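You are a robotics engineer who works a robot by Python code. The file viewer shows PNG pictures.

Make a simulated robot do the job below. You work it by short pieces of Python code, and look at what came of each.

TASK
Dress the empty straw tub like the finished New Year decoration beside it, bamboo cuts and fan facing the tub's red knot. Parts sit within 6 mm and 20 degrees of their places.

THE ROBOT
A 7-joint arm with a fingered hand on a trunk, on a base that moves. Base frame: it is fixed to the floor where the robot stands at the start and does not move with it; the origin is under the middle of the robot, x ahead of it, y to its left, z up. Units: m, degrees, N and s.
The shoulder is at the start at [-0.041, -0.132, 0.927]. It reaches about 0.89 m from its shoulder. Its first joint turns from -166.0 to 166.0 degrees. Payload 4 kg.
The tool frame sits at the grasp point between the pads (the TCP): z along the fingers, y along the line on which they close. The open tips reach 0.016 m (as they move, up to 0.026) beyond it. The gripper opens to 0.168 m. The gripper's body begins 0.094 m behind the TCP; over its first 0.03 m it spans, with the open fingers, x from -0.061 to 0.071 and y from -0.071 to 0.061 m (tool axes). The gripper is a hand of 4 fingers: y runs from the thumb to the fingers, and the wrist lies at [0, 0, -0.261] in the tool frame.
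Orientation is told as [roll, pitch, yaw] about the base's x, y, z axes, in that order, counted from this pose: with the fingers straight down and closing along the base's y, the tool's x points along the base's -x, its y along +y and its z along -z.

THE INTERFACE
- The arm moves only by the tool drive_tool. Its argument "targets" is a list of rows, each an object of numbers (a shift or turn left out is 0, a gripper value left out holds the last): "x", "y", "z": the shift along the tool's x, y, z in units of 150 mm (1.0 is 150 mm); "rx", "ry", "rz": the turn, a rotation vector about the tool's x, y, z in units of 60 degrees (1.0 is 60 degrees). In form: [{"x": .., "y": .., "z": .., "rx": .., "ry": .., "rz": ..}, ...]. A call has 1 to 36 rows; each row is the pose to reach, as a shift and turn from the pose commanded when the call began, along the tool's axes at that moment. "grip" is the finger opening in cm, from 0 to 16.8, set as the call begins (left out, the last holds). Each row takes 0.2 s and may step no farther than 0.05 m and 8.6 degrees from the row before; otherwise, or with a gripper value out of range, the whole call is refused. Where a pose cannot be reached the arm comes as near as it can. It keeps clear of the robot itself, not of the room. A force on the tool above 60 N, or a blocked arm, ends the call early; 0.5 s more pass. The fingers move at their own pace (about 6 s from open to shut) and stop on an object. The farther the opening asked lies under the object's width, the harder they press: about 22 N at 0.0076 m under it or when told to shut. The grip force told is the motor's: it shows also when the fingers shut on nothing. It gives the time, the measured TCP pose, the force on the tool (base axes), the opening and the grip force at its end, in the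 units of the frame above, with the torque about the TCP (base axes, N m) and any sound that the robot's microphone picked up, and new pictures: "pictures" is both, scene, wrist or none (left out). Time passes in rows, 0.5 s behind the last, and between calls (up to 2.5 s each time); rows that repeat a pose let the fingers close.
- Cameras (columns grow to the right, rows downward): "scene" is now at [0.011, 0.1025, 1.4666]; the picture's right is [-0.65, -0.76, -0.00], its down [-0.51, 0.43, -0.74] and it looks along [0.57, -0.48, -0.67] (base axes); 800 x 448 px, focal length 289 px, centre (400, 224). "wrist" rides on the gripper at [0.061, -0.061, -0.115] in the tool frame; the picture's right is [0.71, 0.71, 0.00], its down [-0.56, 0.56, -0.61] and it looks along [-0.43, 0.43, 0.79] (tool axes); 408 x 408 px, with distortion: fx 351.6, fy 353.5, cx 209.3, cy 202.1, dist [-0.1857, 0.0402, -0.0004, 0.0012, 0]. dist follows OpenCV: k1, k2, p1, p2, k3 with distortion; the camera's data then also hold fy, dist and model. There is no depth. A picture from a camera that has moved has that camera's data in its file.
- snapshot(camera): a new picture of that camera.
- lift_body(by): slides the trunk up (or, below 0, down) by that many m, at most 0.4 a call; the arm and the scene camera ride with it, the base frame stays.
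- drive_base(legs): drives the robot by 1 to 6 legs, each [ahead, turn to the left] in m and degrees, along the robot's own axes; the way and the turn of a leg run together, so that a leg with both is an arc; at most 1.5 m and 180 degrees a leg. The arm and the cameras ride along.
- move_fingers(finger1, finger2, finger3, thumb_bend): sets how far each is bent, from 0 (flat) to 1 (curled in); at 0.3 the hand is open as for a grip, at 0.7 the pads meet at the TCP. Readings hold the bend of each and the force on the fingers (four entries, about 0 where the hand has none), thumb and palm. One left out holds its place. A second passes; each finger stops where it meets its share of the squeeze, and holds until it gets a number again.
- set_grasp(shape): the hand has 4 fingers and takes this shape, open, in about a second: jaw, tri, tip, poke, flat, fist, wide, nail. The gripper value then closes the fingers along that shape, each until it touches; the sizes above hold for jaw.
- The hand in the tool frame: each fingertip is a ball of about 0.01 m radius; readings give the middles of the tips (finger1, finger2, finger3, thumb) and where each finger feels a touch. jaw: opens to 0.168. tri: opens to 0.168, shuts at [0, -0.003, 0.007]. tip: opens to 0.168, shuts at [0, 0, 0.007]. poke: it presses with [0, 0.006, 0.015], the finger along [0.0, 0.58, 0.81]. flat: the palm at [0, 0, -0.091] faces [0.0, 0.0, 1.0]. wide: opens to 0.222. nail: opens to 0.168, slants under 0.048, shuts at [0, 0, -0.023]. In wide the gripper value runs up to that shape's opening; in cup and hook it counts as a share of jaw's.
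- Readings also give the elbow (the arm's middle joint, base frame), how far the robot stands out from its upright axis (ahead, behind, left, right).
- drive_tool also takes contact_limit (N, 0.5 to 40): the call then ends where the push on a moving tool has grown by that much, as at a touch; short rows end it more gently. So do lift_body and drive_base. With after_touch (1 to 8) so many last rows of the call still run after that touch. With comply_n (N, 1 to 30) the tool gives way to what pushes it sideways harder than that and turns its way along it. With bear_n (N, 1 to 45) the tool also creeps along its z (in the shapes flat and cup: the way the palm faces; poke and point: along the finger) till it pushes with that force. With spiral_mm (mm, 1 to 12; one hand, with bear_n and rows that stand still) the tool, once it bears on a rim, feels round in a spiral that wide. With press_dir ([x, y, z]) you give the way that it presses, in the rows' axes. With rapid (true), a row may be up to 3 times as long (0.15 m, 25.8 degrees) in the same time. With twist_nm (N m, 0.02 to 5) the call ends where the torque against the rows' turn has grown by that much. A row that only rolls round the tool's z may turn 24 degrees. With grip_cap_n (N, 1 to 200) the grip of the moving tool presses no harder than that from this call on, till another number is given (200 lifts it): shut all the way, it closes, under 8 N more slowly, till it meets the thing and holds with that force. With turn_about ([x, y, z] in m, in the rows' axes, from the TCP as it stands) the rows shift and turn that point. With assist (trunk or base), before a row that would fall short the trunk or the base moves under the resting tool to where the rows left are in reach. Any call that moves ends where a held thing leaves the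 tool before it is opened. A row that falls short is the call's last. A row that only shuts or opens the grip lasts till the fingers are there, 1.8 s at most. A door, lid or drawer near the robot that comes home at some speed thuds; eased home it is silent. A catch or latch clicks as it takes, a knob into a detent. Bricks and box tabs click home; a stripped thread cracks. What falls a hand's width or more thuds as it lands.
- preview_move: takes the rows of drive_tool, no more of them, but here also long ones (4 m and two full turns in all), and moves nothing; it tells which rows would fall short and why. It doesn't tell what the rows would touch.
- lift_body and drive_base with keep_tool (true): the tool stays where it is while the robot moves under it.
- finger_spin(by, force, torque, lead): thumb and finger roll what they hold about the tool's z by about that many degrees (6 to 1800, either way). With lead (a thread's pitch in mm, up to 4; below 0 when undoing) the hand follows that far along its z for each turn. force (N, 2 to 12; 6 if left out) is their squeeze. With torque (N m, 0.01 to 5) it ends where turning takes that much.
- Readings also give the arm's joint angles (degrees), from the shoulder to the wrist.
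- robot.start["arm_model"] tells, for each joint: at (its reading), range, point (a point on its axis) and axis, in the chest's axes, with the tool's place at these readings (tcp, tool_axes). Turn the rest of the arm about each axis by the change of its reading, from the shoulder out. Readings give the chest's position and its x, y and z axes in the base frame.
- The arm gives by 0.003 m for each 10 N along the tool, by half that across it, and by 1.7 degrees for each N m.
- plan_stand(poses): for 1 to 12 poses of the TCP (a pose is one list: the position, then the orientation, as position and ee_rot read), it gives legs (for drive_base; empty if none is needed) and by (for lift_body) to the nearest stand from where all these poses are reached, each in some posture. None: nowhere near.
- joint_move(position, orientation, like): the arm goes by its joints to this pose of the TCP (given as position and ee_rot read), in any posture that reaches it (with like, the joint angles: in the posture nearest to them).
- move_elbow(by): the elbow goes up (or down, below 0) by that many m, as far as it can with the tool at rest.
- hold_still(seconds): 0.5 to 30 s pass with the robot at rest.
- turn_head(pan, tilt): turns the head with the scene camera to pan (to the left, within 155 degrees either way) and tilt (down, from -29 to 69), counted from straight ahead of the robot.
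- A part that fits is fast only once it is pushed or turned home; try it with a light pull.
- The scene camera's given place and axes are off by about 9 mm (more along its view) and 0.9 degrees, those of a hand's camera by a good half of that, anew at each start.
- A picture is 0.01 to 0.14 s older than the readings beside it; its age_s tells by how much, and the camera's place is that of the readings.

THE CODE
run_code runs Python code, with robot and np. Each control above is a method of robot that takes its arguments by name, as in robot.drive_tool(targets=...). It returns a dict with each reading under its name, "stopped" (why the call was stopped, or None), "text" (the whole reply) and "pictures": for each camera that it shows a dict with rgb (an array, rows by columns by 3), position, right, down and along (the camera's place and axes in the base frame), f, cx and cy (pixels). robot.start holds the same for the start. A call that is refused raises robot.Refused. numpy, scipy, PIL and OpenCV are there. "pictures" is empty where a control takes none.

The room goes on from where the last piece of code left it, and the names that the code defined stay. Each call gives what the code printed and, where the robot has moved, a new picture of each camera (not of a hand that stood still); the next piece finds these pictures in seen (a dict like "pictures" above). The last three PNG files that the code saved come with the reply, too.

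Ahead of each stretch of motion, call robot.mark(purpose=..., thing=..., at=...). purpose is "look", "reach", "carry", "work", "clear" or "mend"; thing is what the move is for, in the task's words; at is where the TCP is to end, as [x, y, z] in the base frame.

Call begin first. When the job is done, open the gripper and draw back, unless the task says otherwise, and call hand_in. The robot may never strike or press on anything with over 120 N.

Request:
begin()

```text
The code runs in /workdir/runs/start0.
time: 0.0
position: [-0.0841, -0.4191, 1.0456]
ee_rot: [0.1, 0.0, 0.0]
wrist_force: [0.2, 0.8, 0.5]
wrist_torque: [-0.03, 0.0, -0.03]
finger_gap: 0.1679
gripper_force: 0.1
shape: jaw
bend: [0.3, 0.3, 0.3, 0.3]
finger forces: [0.1, 0.0, 0.0, 0.1, 0.0, 0.0]
fingertips: [[0.0928, -0.0008, 0.0069], [-0.0004, 0.0929, 0.0067], [-0.0933, 0.0003, 0.0068], [0.0006, -0.0929, 0.0073]]
joint angles: [127.5, -16.5, -1.1, 91.1, -56.4, 90.0, -144.6]
elbow: [-0.0557, -0.1594, 1.2719]
trunk travel left (down, up): [-0.491, 0.099]
robot x, y, heading: [-0.0021, -0.0008, -0.0]
stands out: [0.255, 0.255, 0.267, 0.524]
chest position: [0.0008, 0.0006, 1.0082]
chest axes: [[1.0, 0.0, 0.0001], [0.0, 1.0, 0.0001], [-0.0001, -0.0001, 1.0]]
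head pan, tilt: [-40.4, 41.8]
at 0 s; pictures: scene, wrist
```

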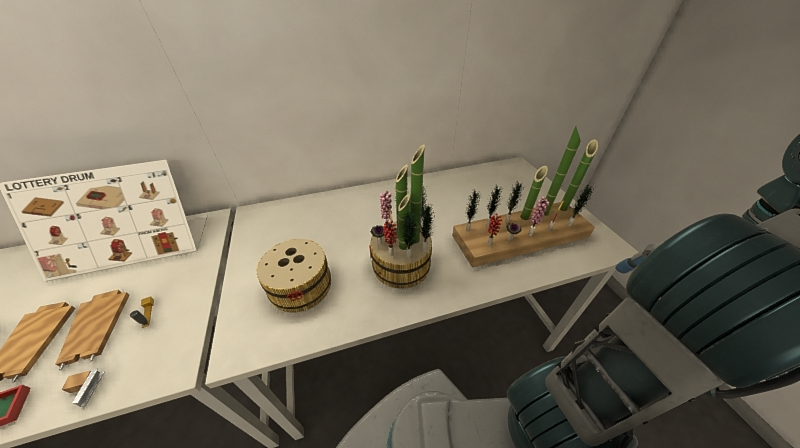

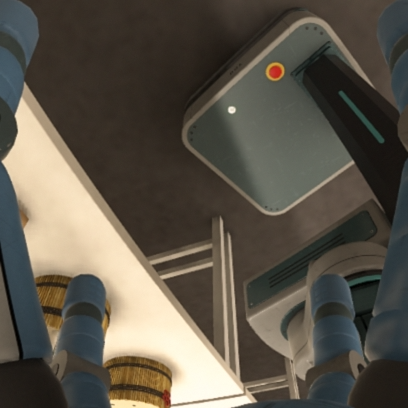

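```python
import cv2, json
from PIL import Image
print(robot.start.keys())
for k,v in robot.start.items():
    if k not in('pictures','text'): print(k,v)
p=robot.start['pictures']
for c in p:
    print(c,{k:v for k,v in p[c].items() if k!='rgb'})
def crop(rgb,x0,y0,x1,y1,s,name):
    im=Image.fromarray(rgb[y0:y1,x0:x1]).resize(((x1-x0)*s,(y1-y0)*s),Image.BICUBIC); im.save(name)
crop(p['scene']['rgb'],240,120,450,330,5,'a.png')
crop(p['scene']['rgb'],435,110,615,280,6,'b.png')
print([m for m in dir(robot) if not m.startswith('_')])
```

```text
dict_keys(['stopped', 'text', 'time', 'position', 'ee_rot', 'wrist_force', 'wrist_torque', 'finger_gap', 'gripper_force', 'shape', 'bend', 'finger forces', 'fingertips', 'joint angles', 'elbow', 'trunk travel left (down, up)', 'robot x, y, heading', 'stands out', 'chest position', 'chest axes', 'head pan, tilt', 'pictures', 'arm_model'])
stopped None
time 0.0
position [-0.0841, -0.4191, 1.0456]
ee_rot [0.1, 0.0, 0.0]
wrist_force [0.2, 0.8, 0.5]
wrist_torque [-0.03, 0.0, -0.03]
finger_gap 0.1679
gripper_force 0.1
shape jaw
bend [0.3, 0.3, 0.3, 0.3]
finger forces [0.1, 0.0, 0.0, 0.1, 0.0, 0.0]
fingertips [[0.0928, -0.0008, 0.0069], [-0.0004, 0.0929, 0.0067], [-0.0933, 0.0003, 0.0068], [0.0006, -0.0929, 0.0073]]
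joint angles [127.5, -16.5, -1.1, 91.1, -56.4, 90.0, -144.6]
elbow [-0.0557, -0.1594, 1.2719]
trunk travel left (down, up) [-0.491, 0.099]
robot x, y, heading [-0.0021, -0.0008, -0.0]
stands out [0.255, 0.255, 0.267, 0.524]
chest position [0.0008, 0.0006, 1.0082]
chest axes [[1.0, 0.0, 0.0001], [0.0, 1.0, 0.0001], [-0.0001, -0.0001, 1.0]]
head pan, tilt [-40.4, 41.8]
arm_model {'at': [127.53, -16.47, -1.15, 91.15, -56.43, 90.0, -144.63], 'range': [[-164.0, 164.0], [-135.0, 135.0], [-84.0, 118.0], [2.0, 147.0], [-84.0, 84.0], [-115.0, 115.0], [-172.0, 172.0]], 'point': [[0.0601, 0.0001, -0.1597], [-0.041, -0.1316, -0.0797], [-0.041, -0.1316, 0.0001], [-0.0521, -0.1602, 0.263], [-0.1281, -0.3576, 0.299], [-0.0847, -0.4186, 0.299], [-0.0847, -0.4187, 0.229]], 'axis': [[-0.0001, -0.0001, -1.0], [-0.0001, -0.0001, -1.0], [0.9332, -0.3595, -0.0001], [0.9332, -0.3595, -0.0001], [-0.0001, -0.0001, -1.0], [0.8155, 0.5788, -0.0001], [-0.0001, -0.0001, -1.0]], 'slides': [False, False, False, False, False, False, False], 'tcp': [-0.0848, -0.4187, 0.0382], 'tool_axes': [[-1.0, 0.0, 0.0001], [0.0, 1.0, -0.0001], [-0.0001, -0.0001, -1.0]]}
scene {'position': array([0.011 , 0.1025, 1.4666]), 'right': array([-6.476e-01, -7.620e-01, -1.000e-04]), 'down': array([-0.5083,  0.4321, -0.7449]), 'along': array([ 0.5677, -0.4823, -0.6672]), 'f': 289.2, 'cx': 400.0, 'cy': 224.0, 'age_s': 0.043}
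wrist {'position': array([-0.1464, -0.4783,  1.1622]), 'right': array([-7.072e-01,  7.070e-01,  4.000e-04]), 'down': array([0.5582, 0.558 , 0.614 ]), 'along': array([ 0.4339,  0.4345, -0.7892]), 'f': 351.6, 'cx': 209.3, 'cy': 202.1, 'fy': 353.5, 'dist': array([-0.1857,  0.0402, -0.0004,  0.0012,  0.    ]), 'model': 'radial', 'age_s': 0.028}
['Refused', 'start']
at 0 s; pictures: a.png, b.png
```

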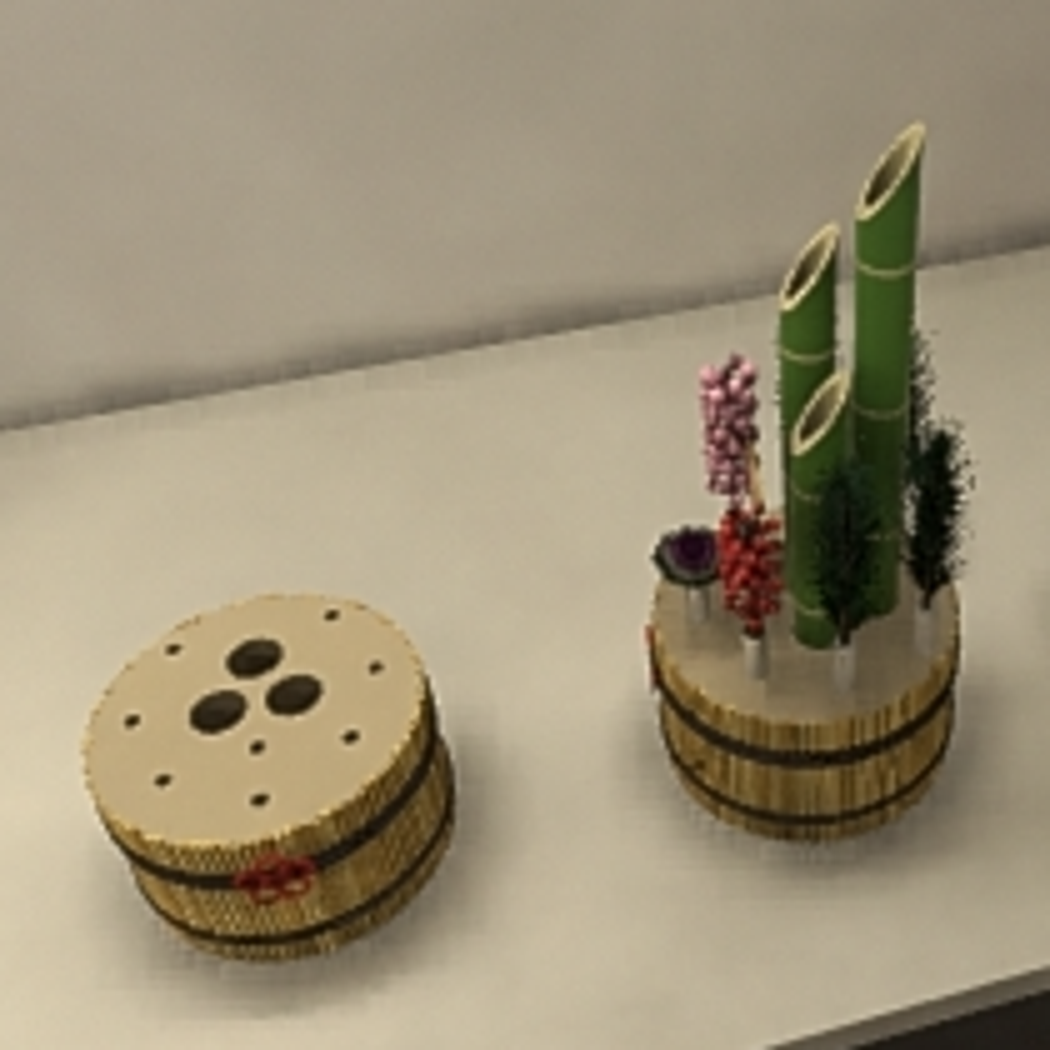

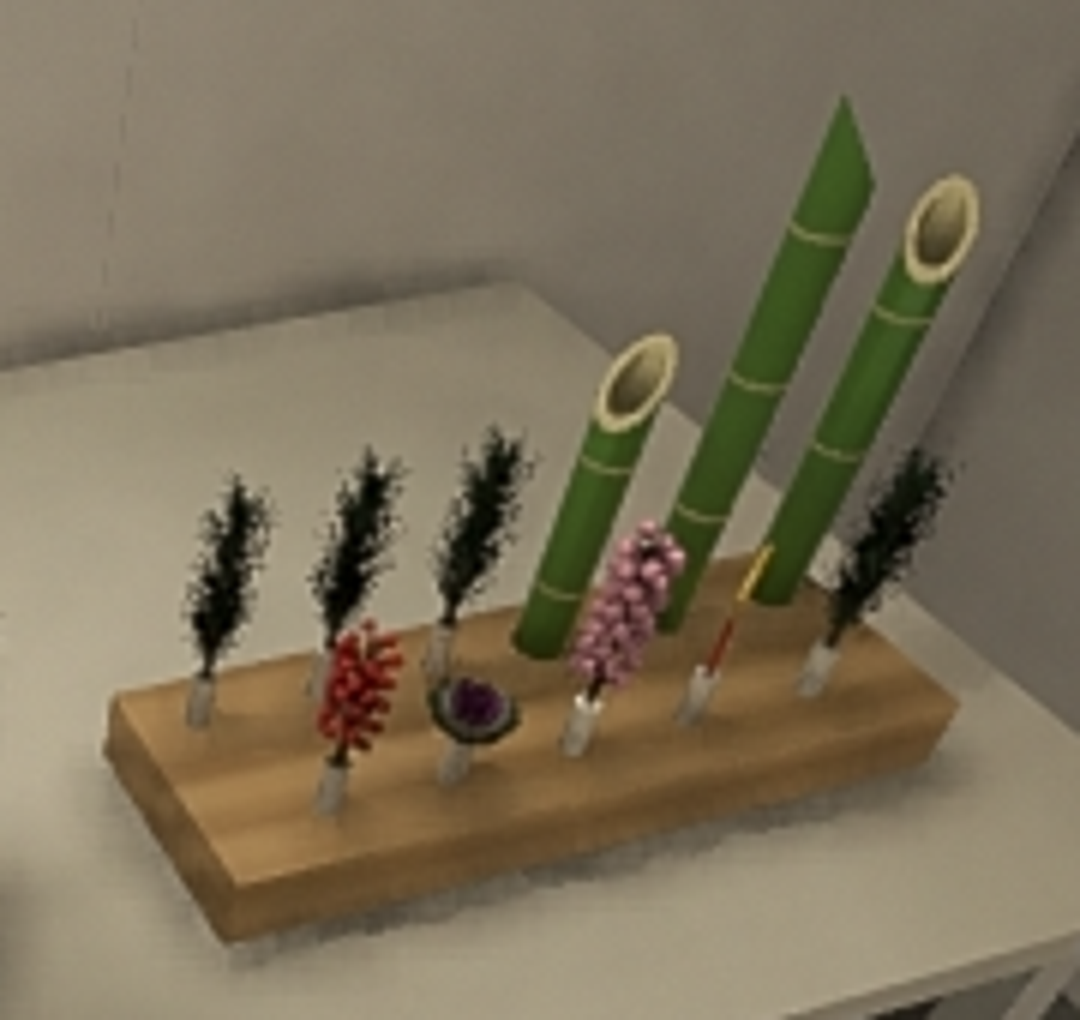

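```python
from scipy.spatial.transform import Rotation as Rot
from scipy.optimize import least_squares
np.set_printoptions(precision=4,suppress=True)
def snap(cam,n=6):
    ims=[]
    for i in range(n):
        r=robot.snapshot(camera=cam); c=r['pictures'][cam]; ims.append(c['rgb'].astype(float))
    c=dict(c); c['rgb']=np.clip(np.mean(ims,0)+.5,0,255).astype(np.uint8); c['r']={k:v for k,v in r.items() if k!='pictures'}
    return c
def ray(c,u,v):
    if 'dist' in c:
        K=np.array([[c['f'],0,c['cx']],[0,c['fy'],c['cy']],[0,0,1]])
        x,y=cv2.undistortPointsIter(np.array([[[u,v]]],float),K,np.array(c['dist']),None,None,(3,50,1e-9))[0,0]
    else: x,y=(u-c['cx'])/c['f'],(v-c['cy'])/c['f']
    d=x*np.array(c['right'])+y*np.array(c['down'])+np.array(c['along'])
    return np.array(c['position']),d/np.linalg.norm(d)
def proj(c,P):
    P=np.asarray(P,float)-c['position']
    z=P@c['along']; x=P@c['right']/z; y=P@c['down']/z
    if 'dist' in c:
        k1,k2,p1,p2,k3=c['dist']; r2=x*x+y*y; k=1+k1*r2+k2*r2*r2+k3*r2**3
        x,y=x*k+2*p1*x*y+p2*(r2+2*x*x), y*k+p1*(r2+2*y*y)+2*p2*x*y
    return np.stack([c['cx']+c['f']*x,c['cy']+c.get('fy',c['f'])*y],-1)
def onz(c,u,v,z):
    o,d=ray(c,u,v); return o+d*(z-o[2])/d[2]
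def tri(rays):
    A=np.zeros((3,3));b=np.zeros(3)
    for o,d in rays:
        M=np.eye(3)-np.outer(d,d);A+=M;b+=M@o
    P=np.linalg.solve(A,b)
    return P,[float(np.linalg.norm(np.cross(P-o,d))) for o,d in rays]
S0=snap('scene',10);W0=snap('wrist',6)
print(S0['r'])
crop(S0['rgb'],350,130,450,300,7,'a.png')
crop(W0['rgb'],0,0,408,408,3,'b.png')
print(tri([ray(S0,295,295.5),ray(W0,167,398)]))
for z in (0.7,0.75,0.8):
    print(z,[onz(S0,u,v,z) for u,v in [(207,383),(612,268),(237,207),(521,157)]])
```

```text
{'stopped': None, 'text': 'taken', 'taken': ''}
(array([0.5052, 0.0316, 0.8408]), [0.0031951343757328403, 0.003195134375732756])
0.7 [array([0.5239, 0.2903, 0.7   ]), array([ 0.0264, -0.8552,  0.7   ]), array([1.1948, 0.0063, 0.7   ]), array([ 0.6534, -1.2941,  0.7   ])]
0.75 [array([0.4905, 0.2781, 0.75  ]), array([ 0.0254, -0.7927,  0.75  ]), array([1.1176, 0.0126, 0.75  ]), array([ 0.6115, -1.2031,  0.75  ])]
0.8 [array([0.457 , 0.2658, 0.8   ]), array([ 0.0244, -0.7302,  0.8   ]), array([1.0404, 0.0189, 0.8   ]), array([ 0.5696, -1.112 ,  0.8   ])]
at 0 s; pictures: a.png, b.png
```

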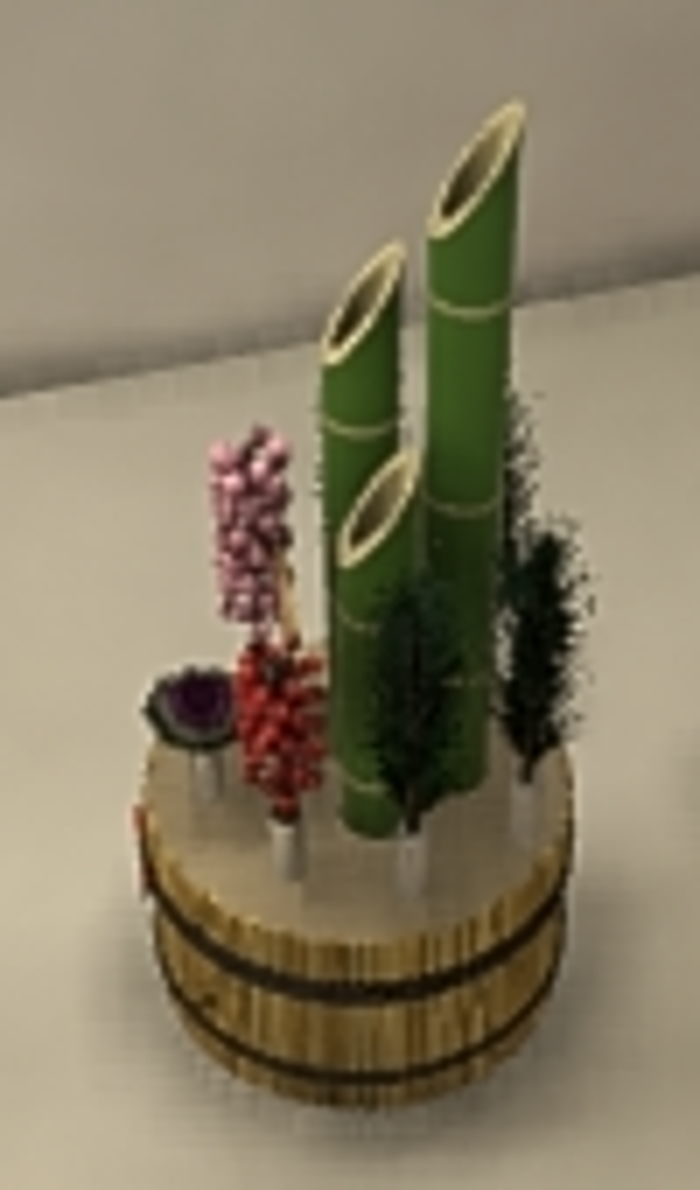

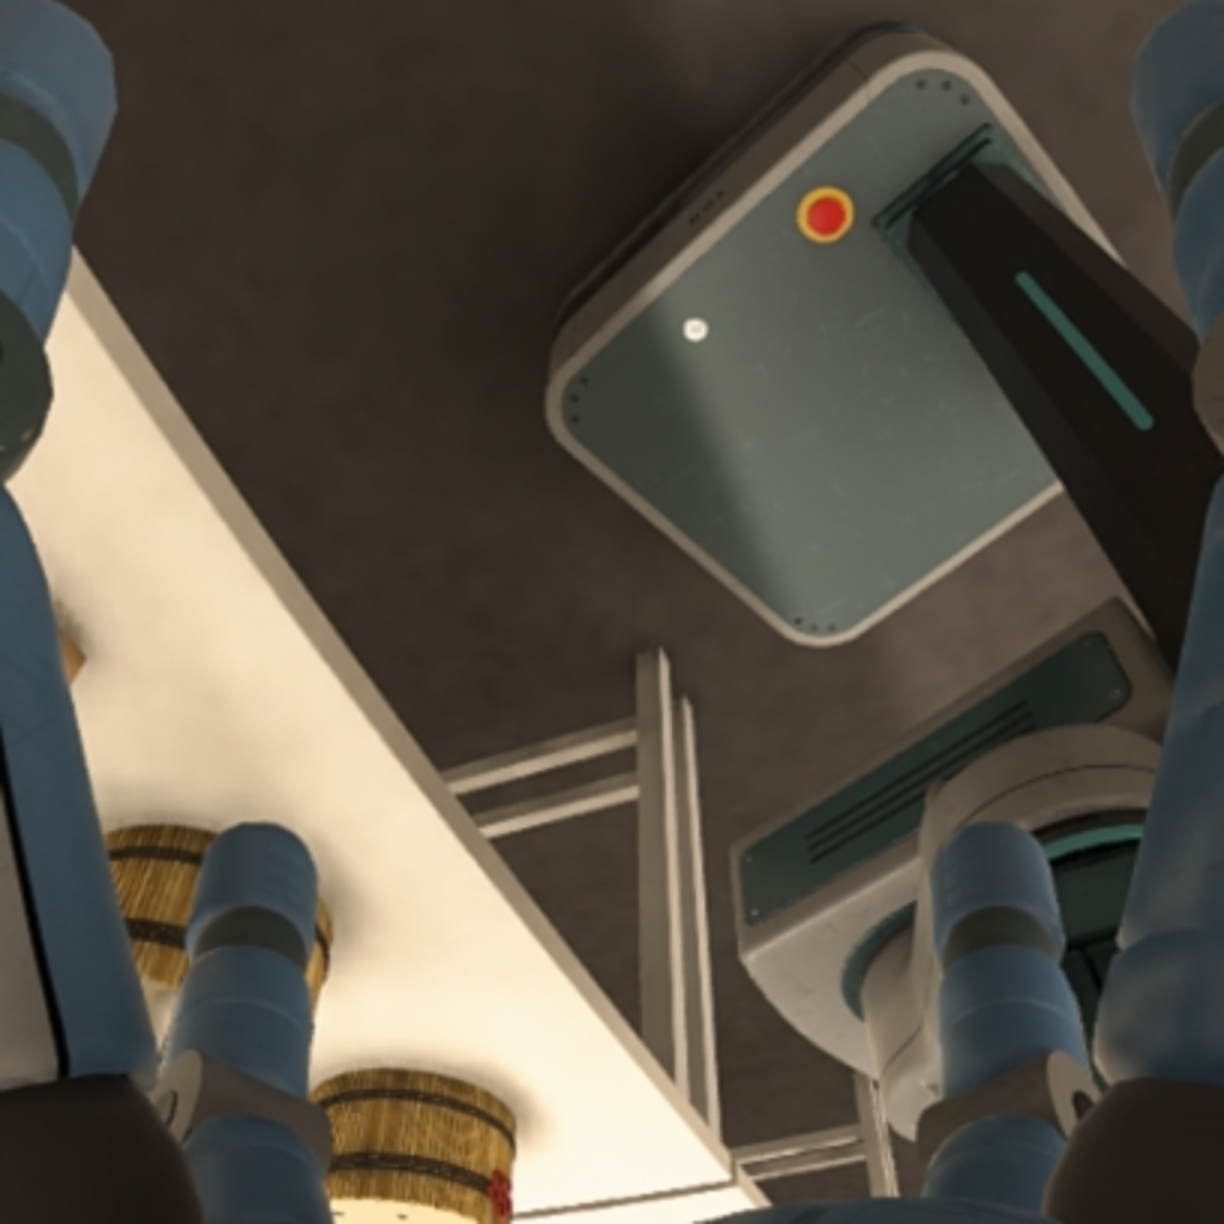

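```python
print(tri([ray(S0,205.5,383),ray(W0,243,394)]))
# rack front-left bottom corner
print(tri([ray(S0,435+228/6,110+945/6),ray(W0,84/3,657/3)]))
def A(u,v): return (240+u/5-.5,120+v/5-.5)
def B(u,v): return (435+u/6-.5,110+v/6-.5)
for z in (0.84,0.86):
  print(z)
  for n,uv in dict(b1=(255,658),b2=(218,711),b3=(294,694),h1=(331,615),h2=(376,667),h3=(351,737),h4=(260,799),h5=(163,779),h6=(132,720),h7=(174,650),f=(257,747)).items():
    print(n,onz(S0,*A(*uv),z))
for n,uv in dict(p1=(198,725),p2=(316,700),p3=(435,675),bs=(540,640),bt=(665,615),bm=(775,590),berry=(328,812),kale=(450,783),plum=(572,753),fan=(690,722),p4=(810,692),c1=(113,695),c2=(238,886),c3=(960,705)).items():
    print(n,onz(S0,*B(*uv),0.80))
```

```text
(array([0.48  , 0.2773, 0.7659]), [0.0018335233121897724, 0.0018335233121895822])
(array([ 0.301 , -0.44  ,  0.7674]), [0.004658398402460081, 0.00465839840246006])
0.84
b1 [ 0.6617 -0.0278  0.84  ]
b2 [0.6367 0.0058 0.84  ]
b3 [ 0.6207 -0.0328  0.84  ]
h1 [ 0.6652 -0.0782  0.84  ]
h2 [ 0.6091 -0.0786  0.84  ]
h3 [ 0.5706 -0.0428  0.84  ]
h4 [0.5632 0.0144 0.84  ]
h5 [0.6099 0.0487 0.84  ]
h6 [0.6618 0.0455 0.84  ]
h7 [0.6988 0.0059 0.84  ]
f [0.5978 0.0002 0.84  ]
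0.86
b1 [ 0.6409 -0.0237  0.86  ]
b2 [0.6168 0.0089 0.86  ]
b3 [ 0.6013 -0.0284  0.86  ]
h1 [ 0.6444 -0.0725  0.86  ]
h2 [ 0.59   -0.0728  0.86  ]
h3 [ 0.5527 -0.0381  0.86  ]
h4 [0.5456 0.0172 0.86  ]
h5 [0.5908 0.0504 0.86  ]
h6 [0.641  0.0473 0.86  ]
h7 [0.6768 0.009  0.86  ]
f [0.5791 0.0035 0.86  ]
p1 [ 0.4064 -0.5321  0.8   ]
p2 [ 0.3763 -0.5997  0.8   ]
p3 [ 0.3449 -0.6699  0.8   ]
bs [ 0.3228 -0.7444  0.8   ]
bt [ 0.2869 -0.8227  0.8   ]
bm [ 0.2557 -0.8966  0.8   ]
berry [ 0.3175 -0.5319  0.8   ]
kale [ 0.288  -0.6003  0.8   ]
plum [ 0.2579 -0.6718  0.8   ]
fan [ 0.2286 -0.7451  0.8   ]
p4 [ 0.1969 -0.8213  0.8   ]
c1 [ 0.4542 -0.5146  0.8   ]
c2 [ 0.3151 -0.4538  0.8   ]
c3 [ 0.1363 -0.8755  0.8   ]
at 0 s; pictures: none, as the robot has not moved
```

```python
def hgt(c,uv,xy):
    o,d=ray(c,*uv); s=(np.array(xy[:2])-o[:2])@d[:2]/(d[:2]@d[:2]); P=o+s*d; return P[2],np.linalg.norm(P[:2]-xy[:2])
rk=dict(p1=((198,725),(238,480)),p2=((316,700),(372,452)),p3=((435,675),(500,428)),bs=((540,640),(655,355)),bt=((665,615),(845,95)),bm=((775,590),(955,190)),berry=((328,812),(372,630)),kale=((450,783),(478,697)),plum=((572,753),(655,530)),fan=((690,722),(765,555)),p4=((810,692),(930,452)))
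for n,(a,b) in rk.items():
    P=onz(S0,*B(*a),0.805); print(n,P,hgt(S0,B(*b),P))
def C(u,v): return (350+u/7-.5,130+v/7-.5)
for n,(a,b) in dict(short=((375,815),(382,510)),tall=((450,770),(477,170)),med=((362,735),(364,303)),pine=((411,897),(415,570)),berry=((290,878),(282,660)),kale=((210,797),(197,700))).items():
    P=onz(S0,*C(*a),0.86); print(n,P,hgt(S0,C(*b),P))
AM=robot.start['arm_model']
q0=np.array(AM['at']);PT=np.array(AM['point']);AX=np.array(AM['axis']);AX/=np.linalg.norm(AX,axis=1)[:,None];RG=np.array(AM['range'])
def fk(q,full=False):
    R=np.eye(3);t=np.zeros(3);pts=[];axs=[]
    for i in range(7):
        pts.append(R@PT[i]+t);axs.append(R@AX[i])
        Ri=Rot.from_rotvec(AX[i]*np.radians(q[i]-q0[i])).as_matrix()
        t=R@(PT[i]-Ri@PT[i])+t;R=R@Ri
    p=R@np.array(AM['tcp'])+t;Rt=R@np.array(AM['tool_axes']).T
    return (p,Rt,np.array(pts),np.array(axs)) if full else (p,Rt)
print(fk(np.zeros(7),True))
poses=[[0.64,-0.024,1.22,0,0,0],[0.677,0.009,0.95,0,0,0],[0.256,-0.89,0.95,0,0,0],[0.287,-0.82,1.1,0,0,0]]
print(robot.plan_stand(poses=poses))
```

```text
p1 [ 0.4034 -0.5273  0.805 ] (np.float64(0.9695560488844204), np.float64(0.005750273845803033))
p2 [ 0.3736 -0.5944  0.805 ] (np.float64(0.9719306177276426), np.float64(0.005289967292980503))
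p3 [ 0.3424 -0.6642  0.805 ] (np.float64(0.9712910329092084), np.float64(0.007500525068159653))
bs [ 0.3205 -0.738   0.805 ] (np.float64(0.998498946276533), np.float64(0.0034820542823176897))
bt [ 0.2848 -0.8157  0.805 ] (np.float64(1.1212440557835799), np.float64(0.018400291703735753))
bm [ 0.2538 -0.8891  0.805 ] (np.float64(1.0639321829331854), np.float64(0.005383028308587568))
berry [ 0.3152 -0.5272  0.805 ] (np.float64(0.929104410200051), np.float64(0.0042677472651830315))
kale [ 0.2859 -0.595   0.805 ] (np.float64(0.866941654273561), np.float64(0.0012093726575886795))
plum [ 0.256 -0.666  0.805] (np.float64(0.955203184068454), np.float64(0.004075832165916152))
fan [ 0.2269 -0.7387  0.805 ] (np.float64(0.9216061170099108), np.float64(0.0015563516264273396))
p4 [ 0.1955 -0.8143  0.805 ] (np.float64(0.9676176743923744), np.float64(0.0024939041607962022))
short [ 0.4488 -0.2811  0.86  ] (np.float64(1.0189027645348872), np.float64(0.0014297679188631466))
tall [ 0.4481 -0.3225  0.86  ] (np.float64(1.140356762022548), np.float64(7.287313285809522e-05))
med [ 0.4885 -0.308   0.86  ] (np.float64(1.076042700529117), np.float64(0.00014808132936843858))
pine [ 0.4054 -0.2626  0.86  ] (np.float64(1.027640835962924), np.float64(0.0017823507555829803))
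berry [ 0.4444 -0.2323  0.86  ] (np.float64(0.9773540184924129), np.float64(0.0004267969132322391))
kale [ 0.5013 -0.2353  0.86  ] (np.float64(0.9156087384386156), np.float64(0.002554888619929319))
(array([0.2262, 0.0003, 0.8095]), array([[ 0.0001, -1.    ,  0.0001],
       [ 1.    ,  0.0001,  0.0002],
       [-0.0002,  0.0001,  1.    ]]), array([[ 0.0601,  0.0001, -0.1597],
       [ 0.2261,  0.0002, -0.0797],
       [ 0.2262,  0.0002,  0.0001],
       [ 0.2622,  0.0001,  0.2623],
       [ 0.2262,  0.0002,  0.4738],
       [ 0.2262,  0.0003,  0.5487],
       [ 0.2262,  0.0002,  0.6187]]), array([[-0.0001, -0.0001, -1.    ],
       [-0.0001, -0.0001, -1.    ],
       [ 0.0001,  1.    , -0.0001],
       [ 0.0001,  1.    , -0.0001],
       [ 1.    , -0.0001, -0.0001],
       [ 0.0001,  1.    , -0.0002],
       [ 0.0001,  0.0002,  1.    ]]))
{'stopped': None, 'text': 'legs: None\nby: None', 'legs': None, 'by': None, 'pictures': {}}
at 0 s; pictures: scene, wrist
```

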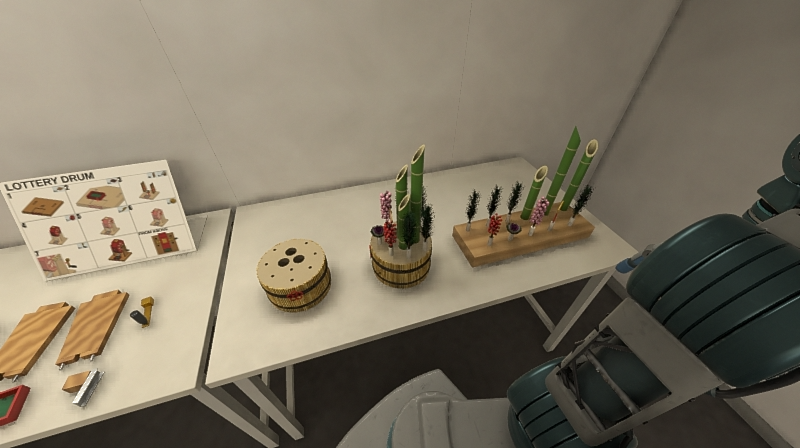

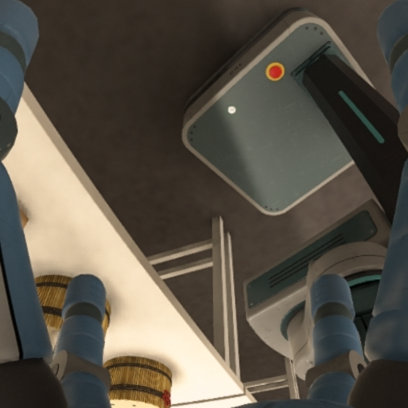

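```python
R0=np.diag([-1.,1,-1])
def Rof(rpy): return Rot.from_euler('xyz',rpy,degrees=True).as_matrix()@R0
def rpyof(R): return Rot.from_matrix(R@R0.T).as_euler('xyz',degrees=True)
last=dict(robot.start)
def cur(): return np.array(last['position']),Rof(last['ee_rot'])
def row(p0,Ra,p,R):
    d=Ra.T@(np.asarray(p)-p0)/0.15; w=Rot.from_matrix(Ra.T@R).as_rotvec(degrees=True)/60
    return dict(x=float(d[0]),y=float(d[1]),z=float(d[2]),rx=float(w[0]),ry=float(w[1]),rz=float(w[2]))
p0,Ra=cur()
def pol(r,a,z): return np.array([0.06+r*np.cos(np.radians(a)),r*np.sin(np.radians(a)),z])
seq=[(0.45,-70,0.98,10),(0.5,-30,0.96,20),(0.55,10,0.95,30),(0.63,35,0.95,40),(0.45,50,0.95,60),(0.3,80,0.95,80),(0.3,110,0.95,100),(0.45,130,0.95,120),(0.64,130,0.95,130)]
r=robot.preview_move(targets=[row(p0,Ra,pol(*s[:3]),Rof([0,0,s[3]])) for s in seq]); print(r)
seq=[(0.45,-70,0.98,0),(0.64,-50,0.95,0),(0.3,-80,0.95,-20),(0.3,-110,0.95,-40),(0.45,-130,0.95,-60),(0.64,-145,0.95,-80)]
r=robot.preview_move(targets=[row(p0,Ra,pol(*s[:3]),Rof([0,0,s[3]])) for s in seq]); print(r)
for a in range(-180,180,30):
    out=[]
    for rr,z in [(0.28,0.95),(0.45,0.95),(0.63,0.95),(0.3,1.15),(0.48,1.15)]:
        r=robot.plan_stand(poses=[list(map(float,pol(rr,a,z)))+[0,0,a]]); out.append('ok' if r['legs']==[] and abs(r['by'])<1e-6 else str((r['legs'],r['by'])))
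    print(a,out)
print(onz(S0,550,350,0),onz(S0,301,436,0),onz(S0,640,255,0.765))
```

```text
{'stopped': None, 'text': "would fall short: row 5, 6, 7, 8, 9 (row 5: the arm would meet the robot's body; short by 0.08 m and 7.0 degrees; another posture of the arm reaches the last pose; with assist the robot looks for a place from which the rows are in reach)\nfingertips at the last pose, as now bent (base frame): [[-0.292, 0.419, 0.941], [-0.423, 0.431, 0.941], [-0.412, 0.562, 0.941], [-0.281, 0.55, 0.941]]", 'would fall short': "row 5, 6, 7, 8, 9 (row 5: the arm would meet the robot's body; short by 0.08 m and 7.0 degrees; another posture of the arm reaches the last pose; with assist the robot looks for a place from which the rows are in reach)", 'fingertips at the last pose, as now bent (base frame)': [[-0.292, 0.419, 0.941], [-0.423, 0.431, 0.941], [-0.412, 0.562, 0.941], [-0.281, 0.55, 0.941]], 'pictures': {}}
{'stopped': None, 'text': 'would fall short: row 3, 4, 5 (row 3: joint 2, 5 at its end (1 is at the shoulder); short by 0.085 m and 4.0 degrees; another posture of the arm reaches the last pose; with assist the robot looks for a place from which the rows are in reach)\nfingertips at the last pose, as now bent (base frame): [[-0.481, -0.275, 0.942], [-0.373, -0.351, 0.942], [-0.449, -0.459, 0.942], [-0.557, -0.383, 0.942]]', 'would fall short': 'row 3, 4, 5 (row 3: joint 2, 5 at its end (1 is at the shoulder); short by 0.085 m and 4.0 degrees; another posture of the arm reaches the last pose; with assist the robot looks for a place from which the rows are in reach)', 'fingertips at the last pose, as now bent (base frame)': [[-0.481, -0.275, 0.942], [-0.373, -0.351, 0.942], [-0.449, -0.459, 0.942], [-0.557, -0.383, 0.942]], 'pictures': {}}
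-180 ['([[0.0, 63.4], [0.1677, 0.0], [0.0, -63.4]], 0.0)', '([[0.0, -15.0]], 0.0)', '([[0.0, -45.0], [-0.2121, 0.0], [0.0, 45.0]], 0.0)', '([[0.0, -45.0], [-0.2121, 0.0], [0.0, 45.0]], 0.0)', '([[0.0, -36.9], [-0.375, 0.0], [0.0, 36.9]], 0.0)']
-150 ['([[0.0, -45.0], [-0.1061, 0.0], [0.0, 45.0]], 0.0)', 'ok', '([[-0.075, 0.0]], 0.0)', '([[0.0, -15.0]], 0.0)', '([[-0.225, 0.0]], 0.0)']
-120 ['([], -0.1)', 'ok', '([[0.0, -90.0], [0.075, 0.0], [0.0, 90.0]], 0.0)', 'ok', '([[0.0, 63.4], [-0.1677, 0.0], [0.0, -63.4]], 0.0)']
-90 ['([], -0.1)', 'ok', '([[0.0, -45.0], [0.1061, 0.0], [0.0, 45.0]], 0.0)', '([[0.075, 0.0]], 0.0)', '([[0.0, -90.0], [0.3, 0.0], [0.0, 90.0]], 0.0)']
-60 ['ok', 'ok', '([[0.0, -45.0], [0.2121, 0.0], [0.0, 45.0]], 0.0)', '([[0.0, -18.4], [0.2372, 0.0], [0.0, 18.4]], 0.0)', '([[0.0, -63.4], [0.3354, 0.0], [0.0, 63.4]], 0.0)']
-30 ['ok', '([[0.0, -45.0], [0.1061, 0.0], [0.0, 45.0]], 0.0)', '([[0.0, -18.4], [0.2372, 0.0], [0.0, 33.4]], 0.0)', '([[0.225, 0.0], [0.0, 15.0]], 0.0)', '([[0.0, -18.4], [0.2372, 0.0], [0.0, 48.4]], 0.0)']
0 ['ok', '([[0.0, 26.6], [0.1677, 0.0], [0.0, -26.6]], 0.0)', '([[0.0, 18.4], [0.2372, 0.0], [0.0, 11.6]], 0.0)', '([[0.0, 33.7], [0.2704, 0.0], [0.0, -18.7]], 0.0)', '([[0.0, 18.4], [0.2372, 0.0], [0.0, 11.6]], 0.0)']
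30 ['([[0.075, 0.0]], 0.0)', '([[0.0, 45.0], [0.2121, 0.0], [0.0, -45.0]], 0.0)', '([[0.0, 66.8], [0.5712, 0.0], [0.0, -66.8]], 0.0)', '([[0.0, 56.3], [0.2704, 0.0], [0.0, -26.3]], 0.0)', '([[0.0, 53.1], [0.375, 0.0], [0.0, 6.9]], 0.0)']
60 ['([[0.0, -90.0], [-0.075, 0.0], [0.0, 90.0]], 0.0)', '([[0.0, 45.0], [0.2121, 0.0], [0.0, -45.0]], 0.0)', '([[0.0, 68.2], [0.4039, 0.0], [0.0, -68.2]], 0.0)', '([[0.0, 78.7], [0.3824, 0.0], [0.0, -78.7]], 0.0)', '([[0.0, 69.4], [0.6408, 0.0], [0.0, -69.4]], 0.0)']
90 ['ok', '([[0.0, -90.0], [-0.225, 0.0], [0.0, 90.0]], 0.0)', '([[0.0, -90.0], [-0.375, 0.0], [0.0, 90.0]], 0.0)', '([[0.0, -90.0], [-0.45, 0.0], [0.0, 90.0]], 0.0)', '([[0.0, -90.0], [-0.675, 0.0], [0.0, 90.0]], 0.0)']
120 ['([[-0.075, 0.0]], 0.0)', '([[0.0, -45.0], [-0.2121, 0.0], [0.0, 45.0]], 0.0)', '([[0.0, -53.1], [-0.375, 0.0], [0.0, 53.1]], 0.0)', '([[0.0, -78.7], [-0.3824, 0.0], [0.0, 78.7]], 0.0)', '([[0.0, -74.1], [-0.546, 0.0], [0.0, 74.1]], 0.0)']
150 ['([[0.0, 63.4], [-0.1677, 0.0], [0.0, -63.4]], 0.0)', '([[-0.225, 0.0], [0.0, 15.0]], 0.0)', '([[0.0, -14.0], [-0.3092, 0.0], [0.0, 29.0]], 0.0)', '([[0.0, -53.1], [-0.375, 0.0], [0.0, 53.1]], 0.0)', '([[0.0, -63.4], [-0.5031, 0.0], [0.0, 63.4]], 0.0)']
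[ 0.0263 -0.9167  0.    ] [0.5148 0.2177 0.    ] [-0.0117 -0.9007  0.765 ]
at 0 s; pictures: scene, wrist
```

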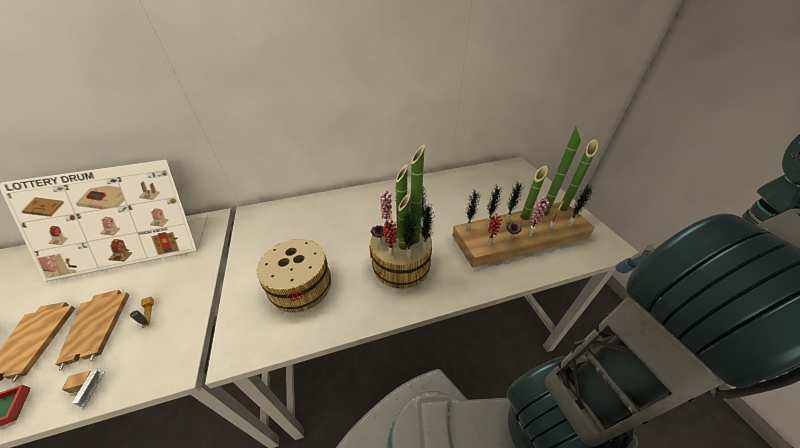

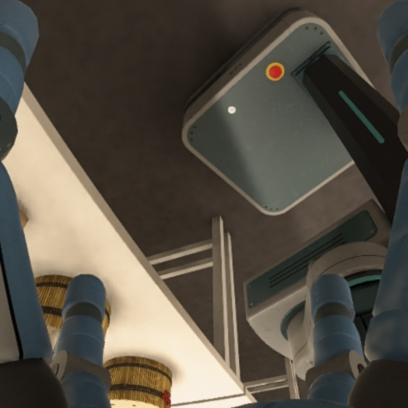

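```python
TH=-23.5
RT=Rot.from_euler('z',TH,degrees=True).as_matrix()   # table frame (n,t,z) -> base
def T2B(p): return RT@np.asarray(p,float)
def B2T(p): return RT.T@np.asarray(p,float)
def Rz(a): return Rot.from_euler('z',a,degrees=True).as_matrix()
def hyp(J1,hd,p):
    d=Rz(-hd)@(np.array(p,float)-[J1[0],J1[1],0.099]); return d+[0.06,0,0]
for hd in (0,23.5,45,65,90):
  for J1 in [(0.13,-0.14),(0.15,-0.14)]:
    path=[(0.35,-0.45,1.14),(0.5,-0.669,1.06),(0.5,-0.669,0.93),(0.5,-0.669,1.02),(0.40,-0.55,1.04),(0.38,-0.3,1.04),(0.38,-0.1,1.04),(0.42,0.08,1.04),(0.62,0.28,1.04),(0.62,0.28,0.98),(0.62,0.28,1.06),(0.42,0.1,1.08),(0.38,-0.1,1.08),(0.40,-0.3,1.06),(0.58,-0.473,1.02),(0.58,-0.473,0.93)]
    r=robot.preview_move(targets=[row(p0,Ra,hyp(J1,hd,s),Rof([0,0,90-hd])) for s in path]); print(hd,J1,r['text'].split('\n')[0])
```

```text
0 (0.13, -0.14) would fall short: row 1, 2, 3, 4, 6, 7, 8, 9, 10, 11, 12, 13, 14, 15 (row 1: joint 5, 7 at its end (1 is at the shoulder); short by 0.208 m and 51.0 degrees; another posture of the arm reaches the last pose; with assist the robot looks for a place from which the rows are in reach)
0 (0.15, -0.14) would fall short: row 1, 2, 6, 7, 8, 9, 10, 11, 12, 13, 14, 15 (row 1: joint 5, 7 at its end (1 is at the shoulder); short by 0.208 m and 54.0 degrees; another posture of the arm reaches the last pose; with assist the robot looks for a place from which the rows are in reach)
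23.5 (0.13, -0.14) would fall short: row 1, 2, 3, 4, 5, 6, 7, 8, 9, 10, 11, 12, 13, 14, 15, 16 (row 1: the arm would meet the robot's body; short by 0.066 m and 20.0 degrees; another posture of the arm reaches the last pose; with assist the robot looks for a place from which the rows are in reach)
23.5 (0.15, -0.14) would fall short: row 1, 2, 3, 4, 5, 6, 7, 8, 9, 10, 11, 12, 13, 14, 15, 16 (row 1: joint 5, 7 at its end (1 is at the shoulder); short by 0.097 m and 33.0 degrees; another posture of the arm reaches the last pose; with assist the robot looks for a place from which the rows are in reach)
45 (0.13, -0.14) would fall short: row 1, 2, 3, 4, 5, 6, 7, 8, 9, 10, 11, 12, 13, 14, 15, 16 (row 1: joint 5, 7 at its end (1 is at the shoulder); short by 0.03 m and 16.0 degrees; another posture of the arm reaches the last pose; with assist the robot looks for a place from which the rows are in reach)
45 (0.15, -0.14) would fall short: row 1, 2, 5, 6, 7, 8, 9, 10, 11, 12, 13, 14, 15, 16 (row 1: joint 5, 7 at its end (1 is at the shoulder); short by 0.036 m and 18.0 degrees; another posture of the arm reaches the last pose; with assist the robot looks for a place from which the rows are in reach)
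65 (0.13, -0.14) would fall short: row 1, 2, 3, 4, 5, 6, 7, 8, 9, 10, 11, 12, 13, 14, 15, 16 (row 1: joint 5, 7 at its end (1 is at the shoulder); short by 0.034 m and 8.0 degrees; another posture of the arm reaches the last pose; with assist the robot looks for a place from which the rows are in reach)
65 (0.15, -0.14) would fall short: row 1, 2, 3, 4, 5, 6, 7, 8, 9, 10, 11, 12, 13, 14, 15, 16 (row 1: joint 5, 7 at its end (1 is at the shoulder); short by 0.049 m and 10.0 degrees; another posture of the arm reaches the last pose; with assist the robot looks for a place from which the rows are in reach)
90 (0.13, -0.14) would fall short: row 1, 2, 3, 4, 5, 6, 7, 8, 9, 13, 14, 15, 16 (row 1: joint 5, 7 at its end (1 is at the shoulder); short by 0.086 m and 1.0 degrees; another posture of the arm reaches the last pose; with assist the robot looks for a place from which the rows are in reach)
90 (0.15, -0.14) would fall short: row 1, 2, 3, 4, 5, 6, 7, 8, 9, 10, 13, 14, 15, 16 (row 1: joint 5, 7 at its end (1 is at the shoulder); short by 0.116 m and 1.0 degrees; another posture of the arm reaches the last pose; with assist the robot looks for a place from which the rows are in reach)
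at 0 s; pictures: scene, wrist
```

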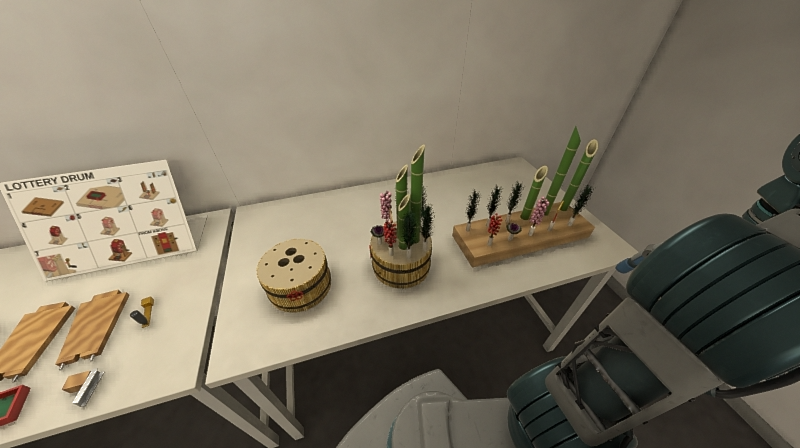

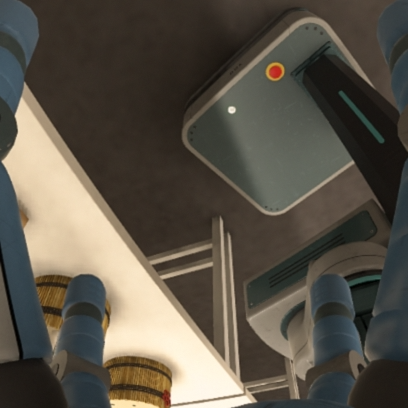

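```python
for hd in (0,23.5,45,65,90):
  for J1 in [(0.13,-0.14),(0.15,-0.14)]:
    path=[(0.5,-0.669,1.06),(0.5,-0.669,0.93),(0.5,-0.669,1.02),(0.40,-0.55,1.04),(0.38,-0.3,1.04),(0.38,-0.1,1.04),(0.42,0.08,1.04),(0.62,0.28,1.04),(0.62,0.28,0.98),(0.62,0.28,1.06),(0.42,0.1,1.08),(0.38,-0.1,1.08),(0.40,-0.3,1.06),(0.58,-0.473,1.02),(0.58,-0.473,0.93)]
    r=robot.preview_move(targets=[row(p0,Ra,pol(0.6,-95,0.96),Rof([0,0,-60]))]+[row(p0,Ra,hyp(J1,hd,s),Rof([0,0,-60-hd])) for s in path]); print(hd,J1,r['text'].split('\n')[0])
```

```text
0 (0.13, -0.14) every row is in reach
0 (0.15, -0.14) every row is in reach
23.5 (0.13, -0.14) every row is in reach
23.5 (0.15, -0.14) every row is in reach
45 (0.13, -0.14) every row is in reach
45 (0.15, -0.14) every row is in reach
65 (0.13, -0.14) every row is in reach
65 (0.15, -0.14) every row is in reach
90 (0.13, -0.14) every row is in reach
90 (0.15, -0.14) every row is in reach
at 0 s; pictures: scene, wrist
```

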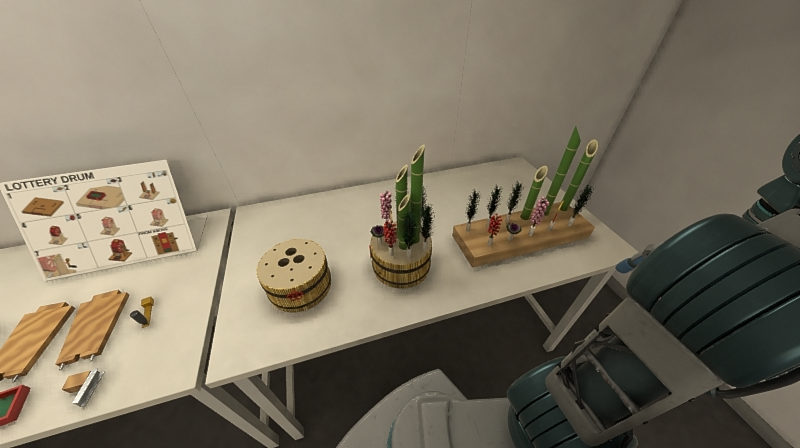

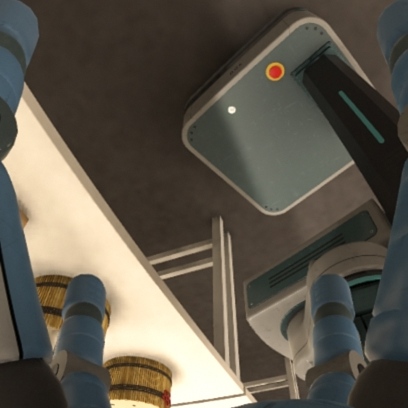

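```python
def show(r):
    P=B2T(r['position'])
    print('stop:',r.get('stopped'),'| t',r.get('time'),'| T',P,'rot',r['ee_rot'],'| F',r['wrist_force'],'M',r['wrist_torque'],'| gap',r['finger_gap'],'gf',r['gripper_force'],'ff',r['finger forces'],'| q',r['joint angles'],'| base',r['robot x, y, heading'],'chest z',r['chest position'][2])
    known={'stopped','text','time','position','ee_rot','wrist_force','wrist_torque','finger_gap','gripper_force','shape','bend','finger forces','fingertips','joint angles','elbow','trunk travel left (down, up)','robot x, y, heading','stands out','chest position','chest axes','head pan, tilt','pictures'}
    ex={k:v for k,v in r.items() if k not in known}
    if ex: print('   extra:',ex)
def do(fn,**kw):
    global last
    r=getattr(robot,fn)(**kw); last=r; show(r); return r
robot.mark(purpose='reach',thing='ornamental kale in the rack',at=[0.286,-0.595,1.05])
do('lift_body',by=0.095)
r=do('drive_base',legs=[[0,-85],[0.172,0],[0,71.5]])
```

```text
stop: None | t 1.6 | T [ 0.0906 -0.4175  1.1398] rot [0.1, 0.0, 0.0] | F [0.0, -1.0, 0.8] M [0.0, -0.02, 0.01] | gap 0.1679 gf 0.0 ff [0.0, 0.0, 0.0, 0.1, 0.0, 0.0] | q [127.8, -16.8, -1.0, 91.0, -56.8, 90.0, -144.1] | base [-0.0021, -0.0008, -0.0] chest z 1.1016
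stop: None | t 9.8 | T [ 0.0714 -0.5795  1.1409] rot [0.0, 0.0, -13.4] | F [-0.8, -0.1, -0.5] M [0.02, 0.01, -0.01] | gap 0.1679 gf 0.2 ff [0.0, 0.0, 0.0, 0.0, 0.1, 0.0] | q [127.5, -16.4, -1.2, 91.2, -56.5, 90.0, -144.6] | base [0.0149, -0.1711, -13.5] chest z 1.1025
at 10 s; pictures: scene, wrist
```

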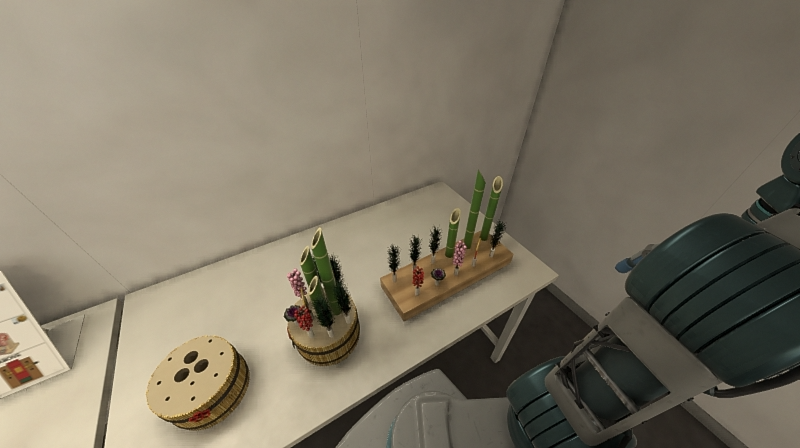

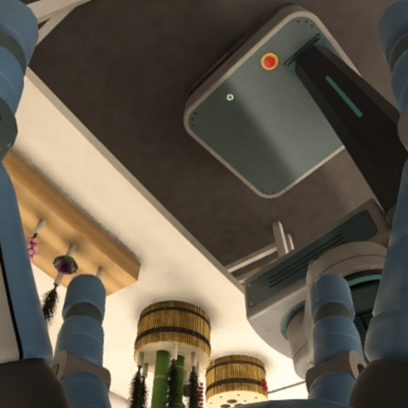

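```python
def snap(cam,n=6):
    ims=[]
    for i in range(n):
        r=robot.snapshot(camera=cam); c=r['pictures'][cam]; ims.append(c['rgb'].astype(float))
    c=dict(c); c['rgb']=np.clip(np.mean(ims,0)+.5,0,255).astype(np.uint8); c['r']={k:v for k,v in last.items() if k!='pictures'}; c['cam']=cam
    return c
S1=snap('scene',10);W1=snap('wrist',6)
S0['cam']='scene';W0['cam']='wrist'
print({k:v for k,v in S1.items() if k not in('rgb','r')})
print({k:v for k,v in W1.items() if k not in('rgb','r')})
crop(S1['rgb'],135,215,375,440,5,'a.png')
crop(S1['rgb'],370,160,530,330,6,'b.png')
crop(W1['rgb'],0,150,290,408,4,'c.png')
```

```text
{'position': array([ 0.0485, -0.0755,  1.5616]), 'right': array([-0.807 , -0.5906, -0.0001]), 'down': array([-0.3939,  0.5384, -0.745 ]), 'along': array([ 0.4401, -0.6011, -0.6671]), 'f': 289.2, 'cx': 400.0, 'cy': 224.0, 'age_s': 0.025, 'cam': 'scene'}
{'position': array([-0.2381, -0.6041,  1.2557]), 'right': array([-0.5233,  0.8521,  0.0007]), 'down': array([0.6732, 0.4129, 0.6134]), 'along': array([ 0.5224,  0.3215, -0.7897]), 'f': 351.6, 'cx': 209.3, 'cy': 202.1, 'fy': 353.5, 'dist': array([-0.1857,  0.0402, -0.0004,  0.0012,  0.    ]), 'model': 'radial', 'age_s': 0.044, 'cam': 'wrist'}
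at 10 s; pictures: a.png, b.png, c.png
```

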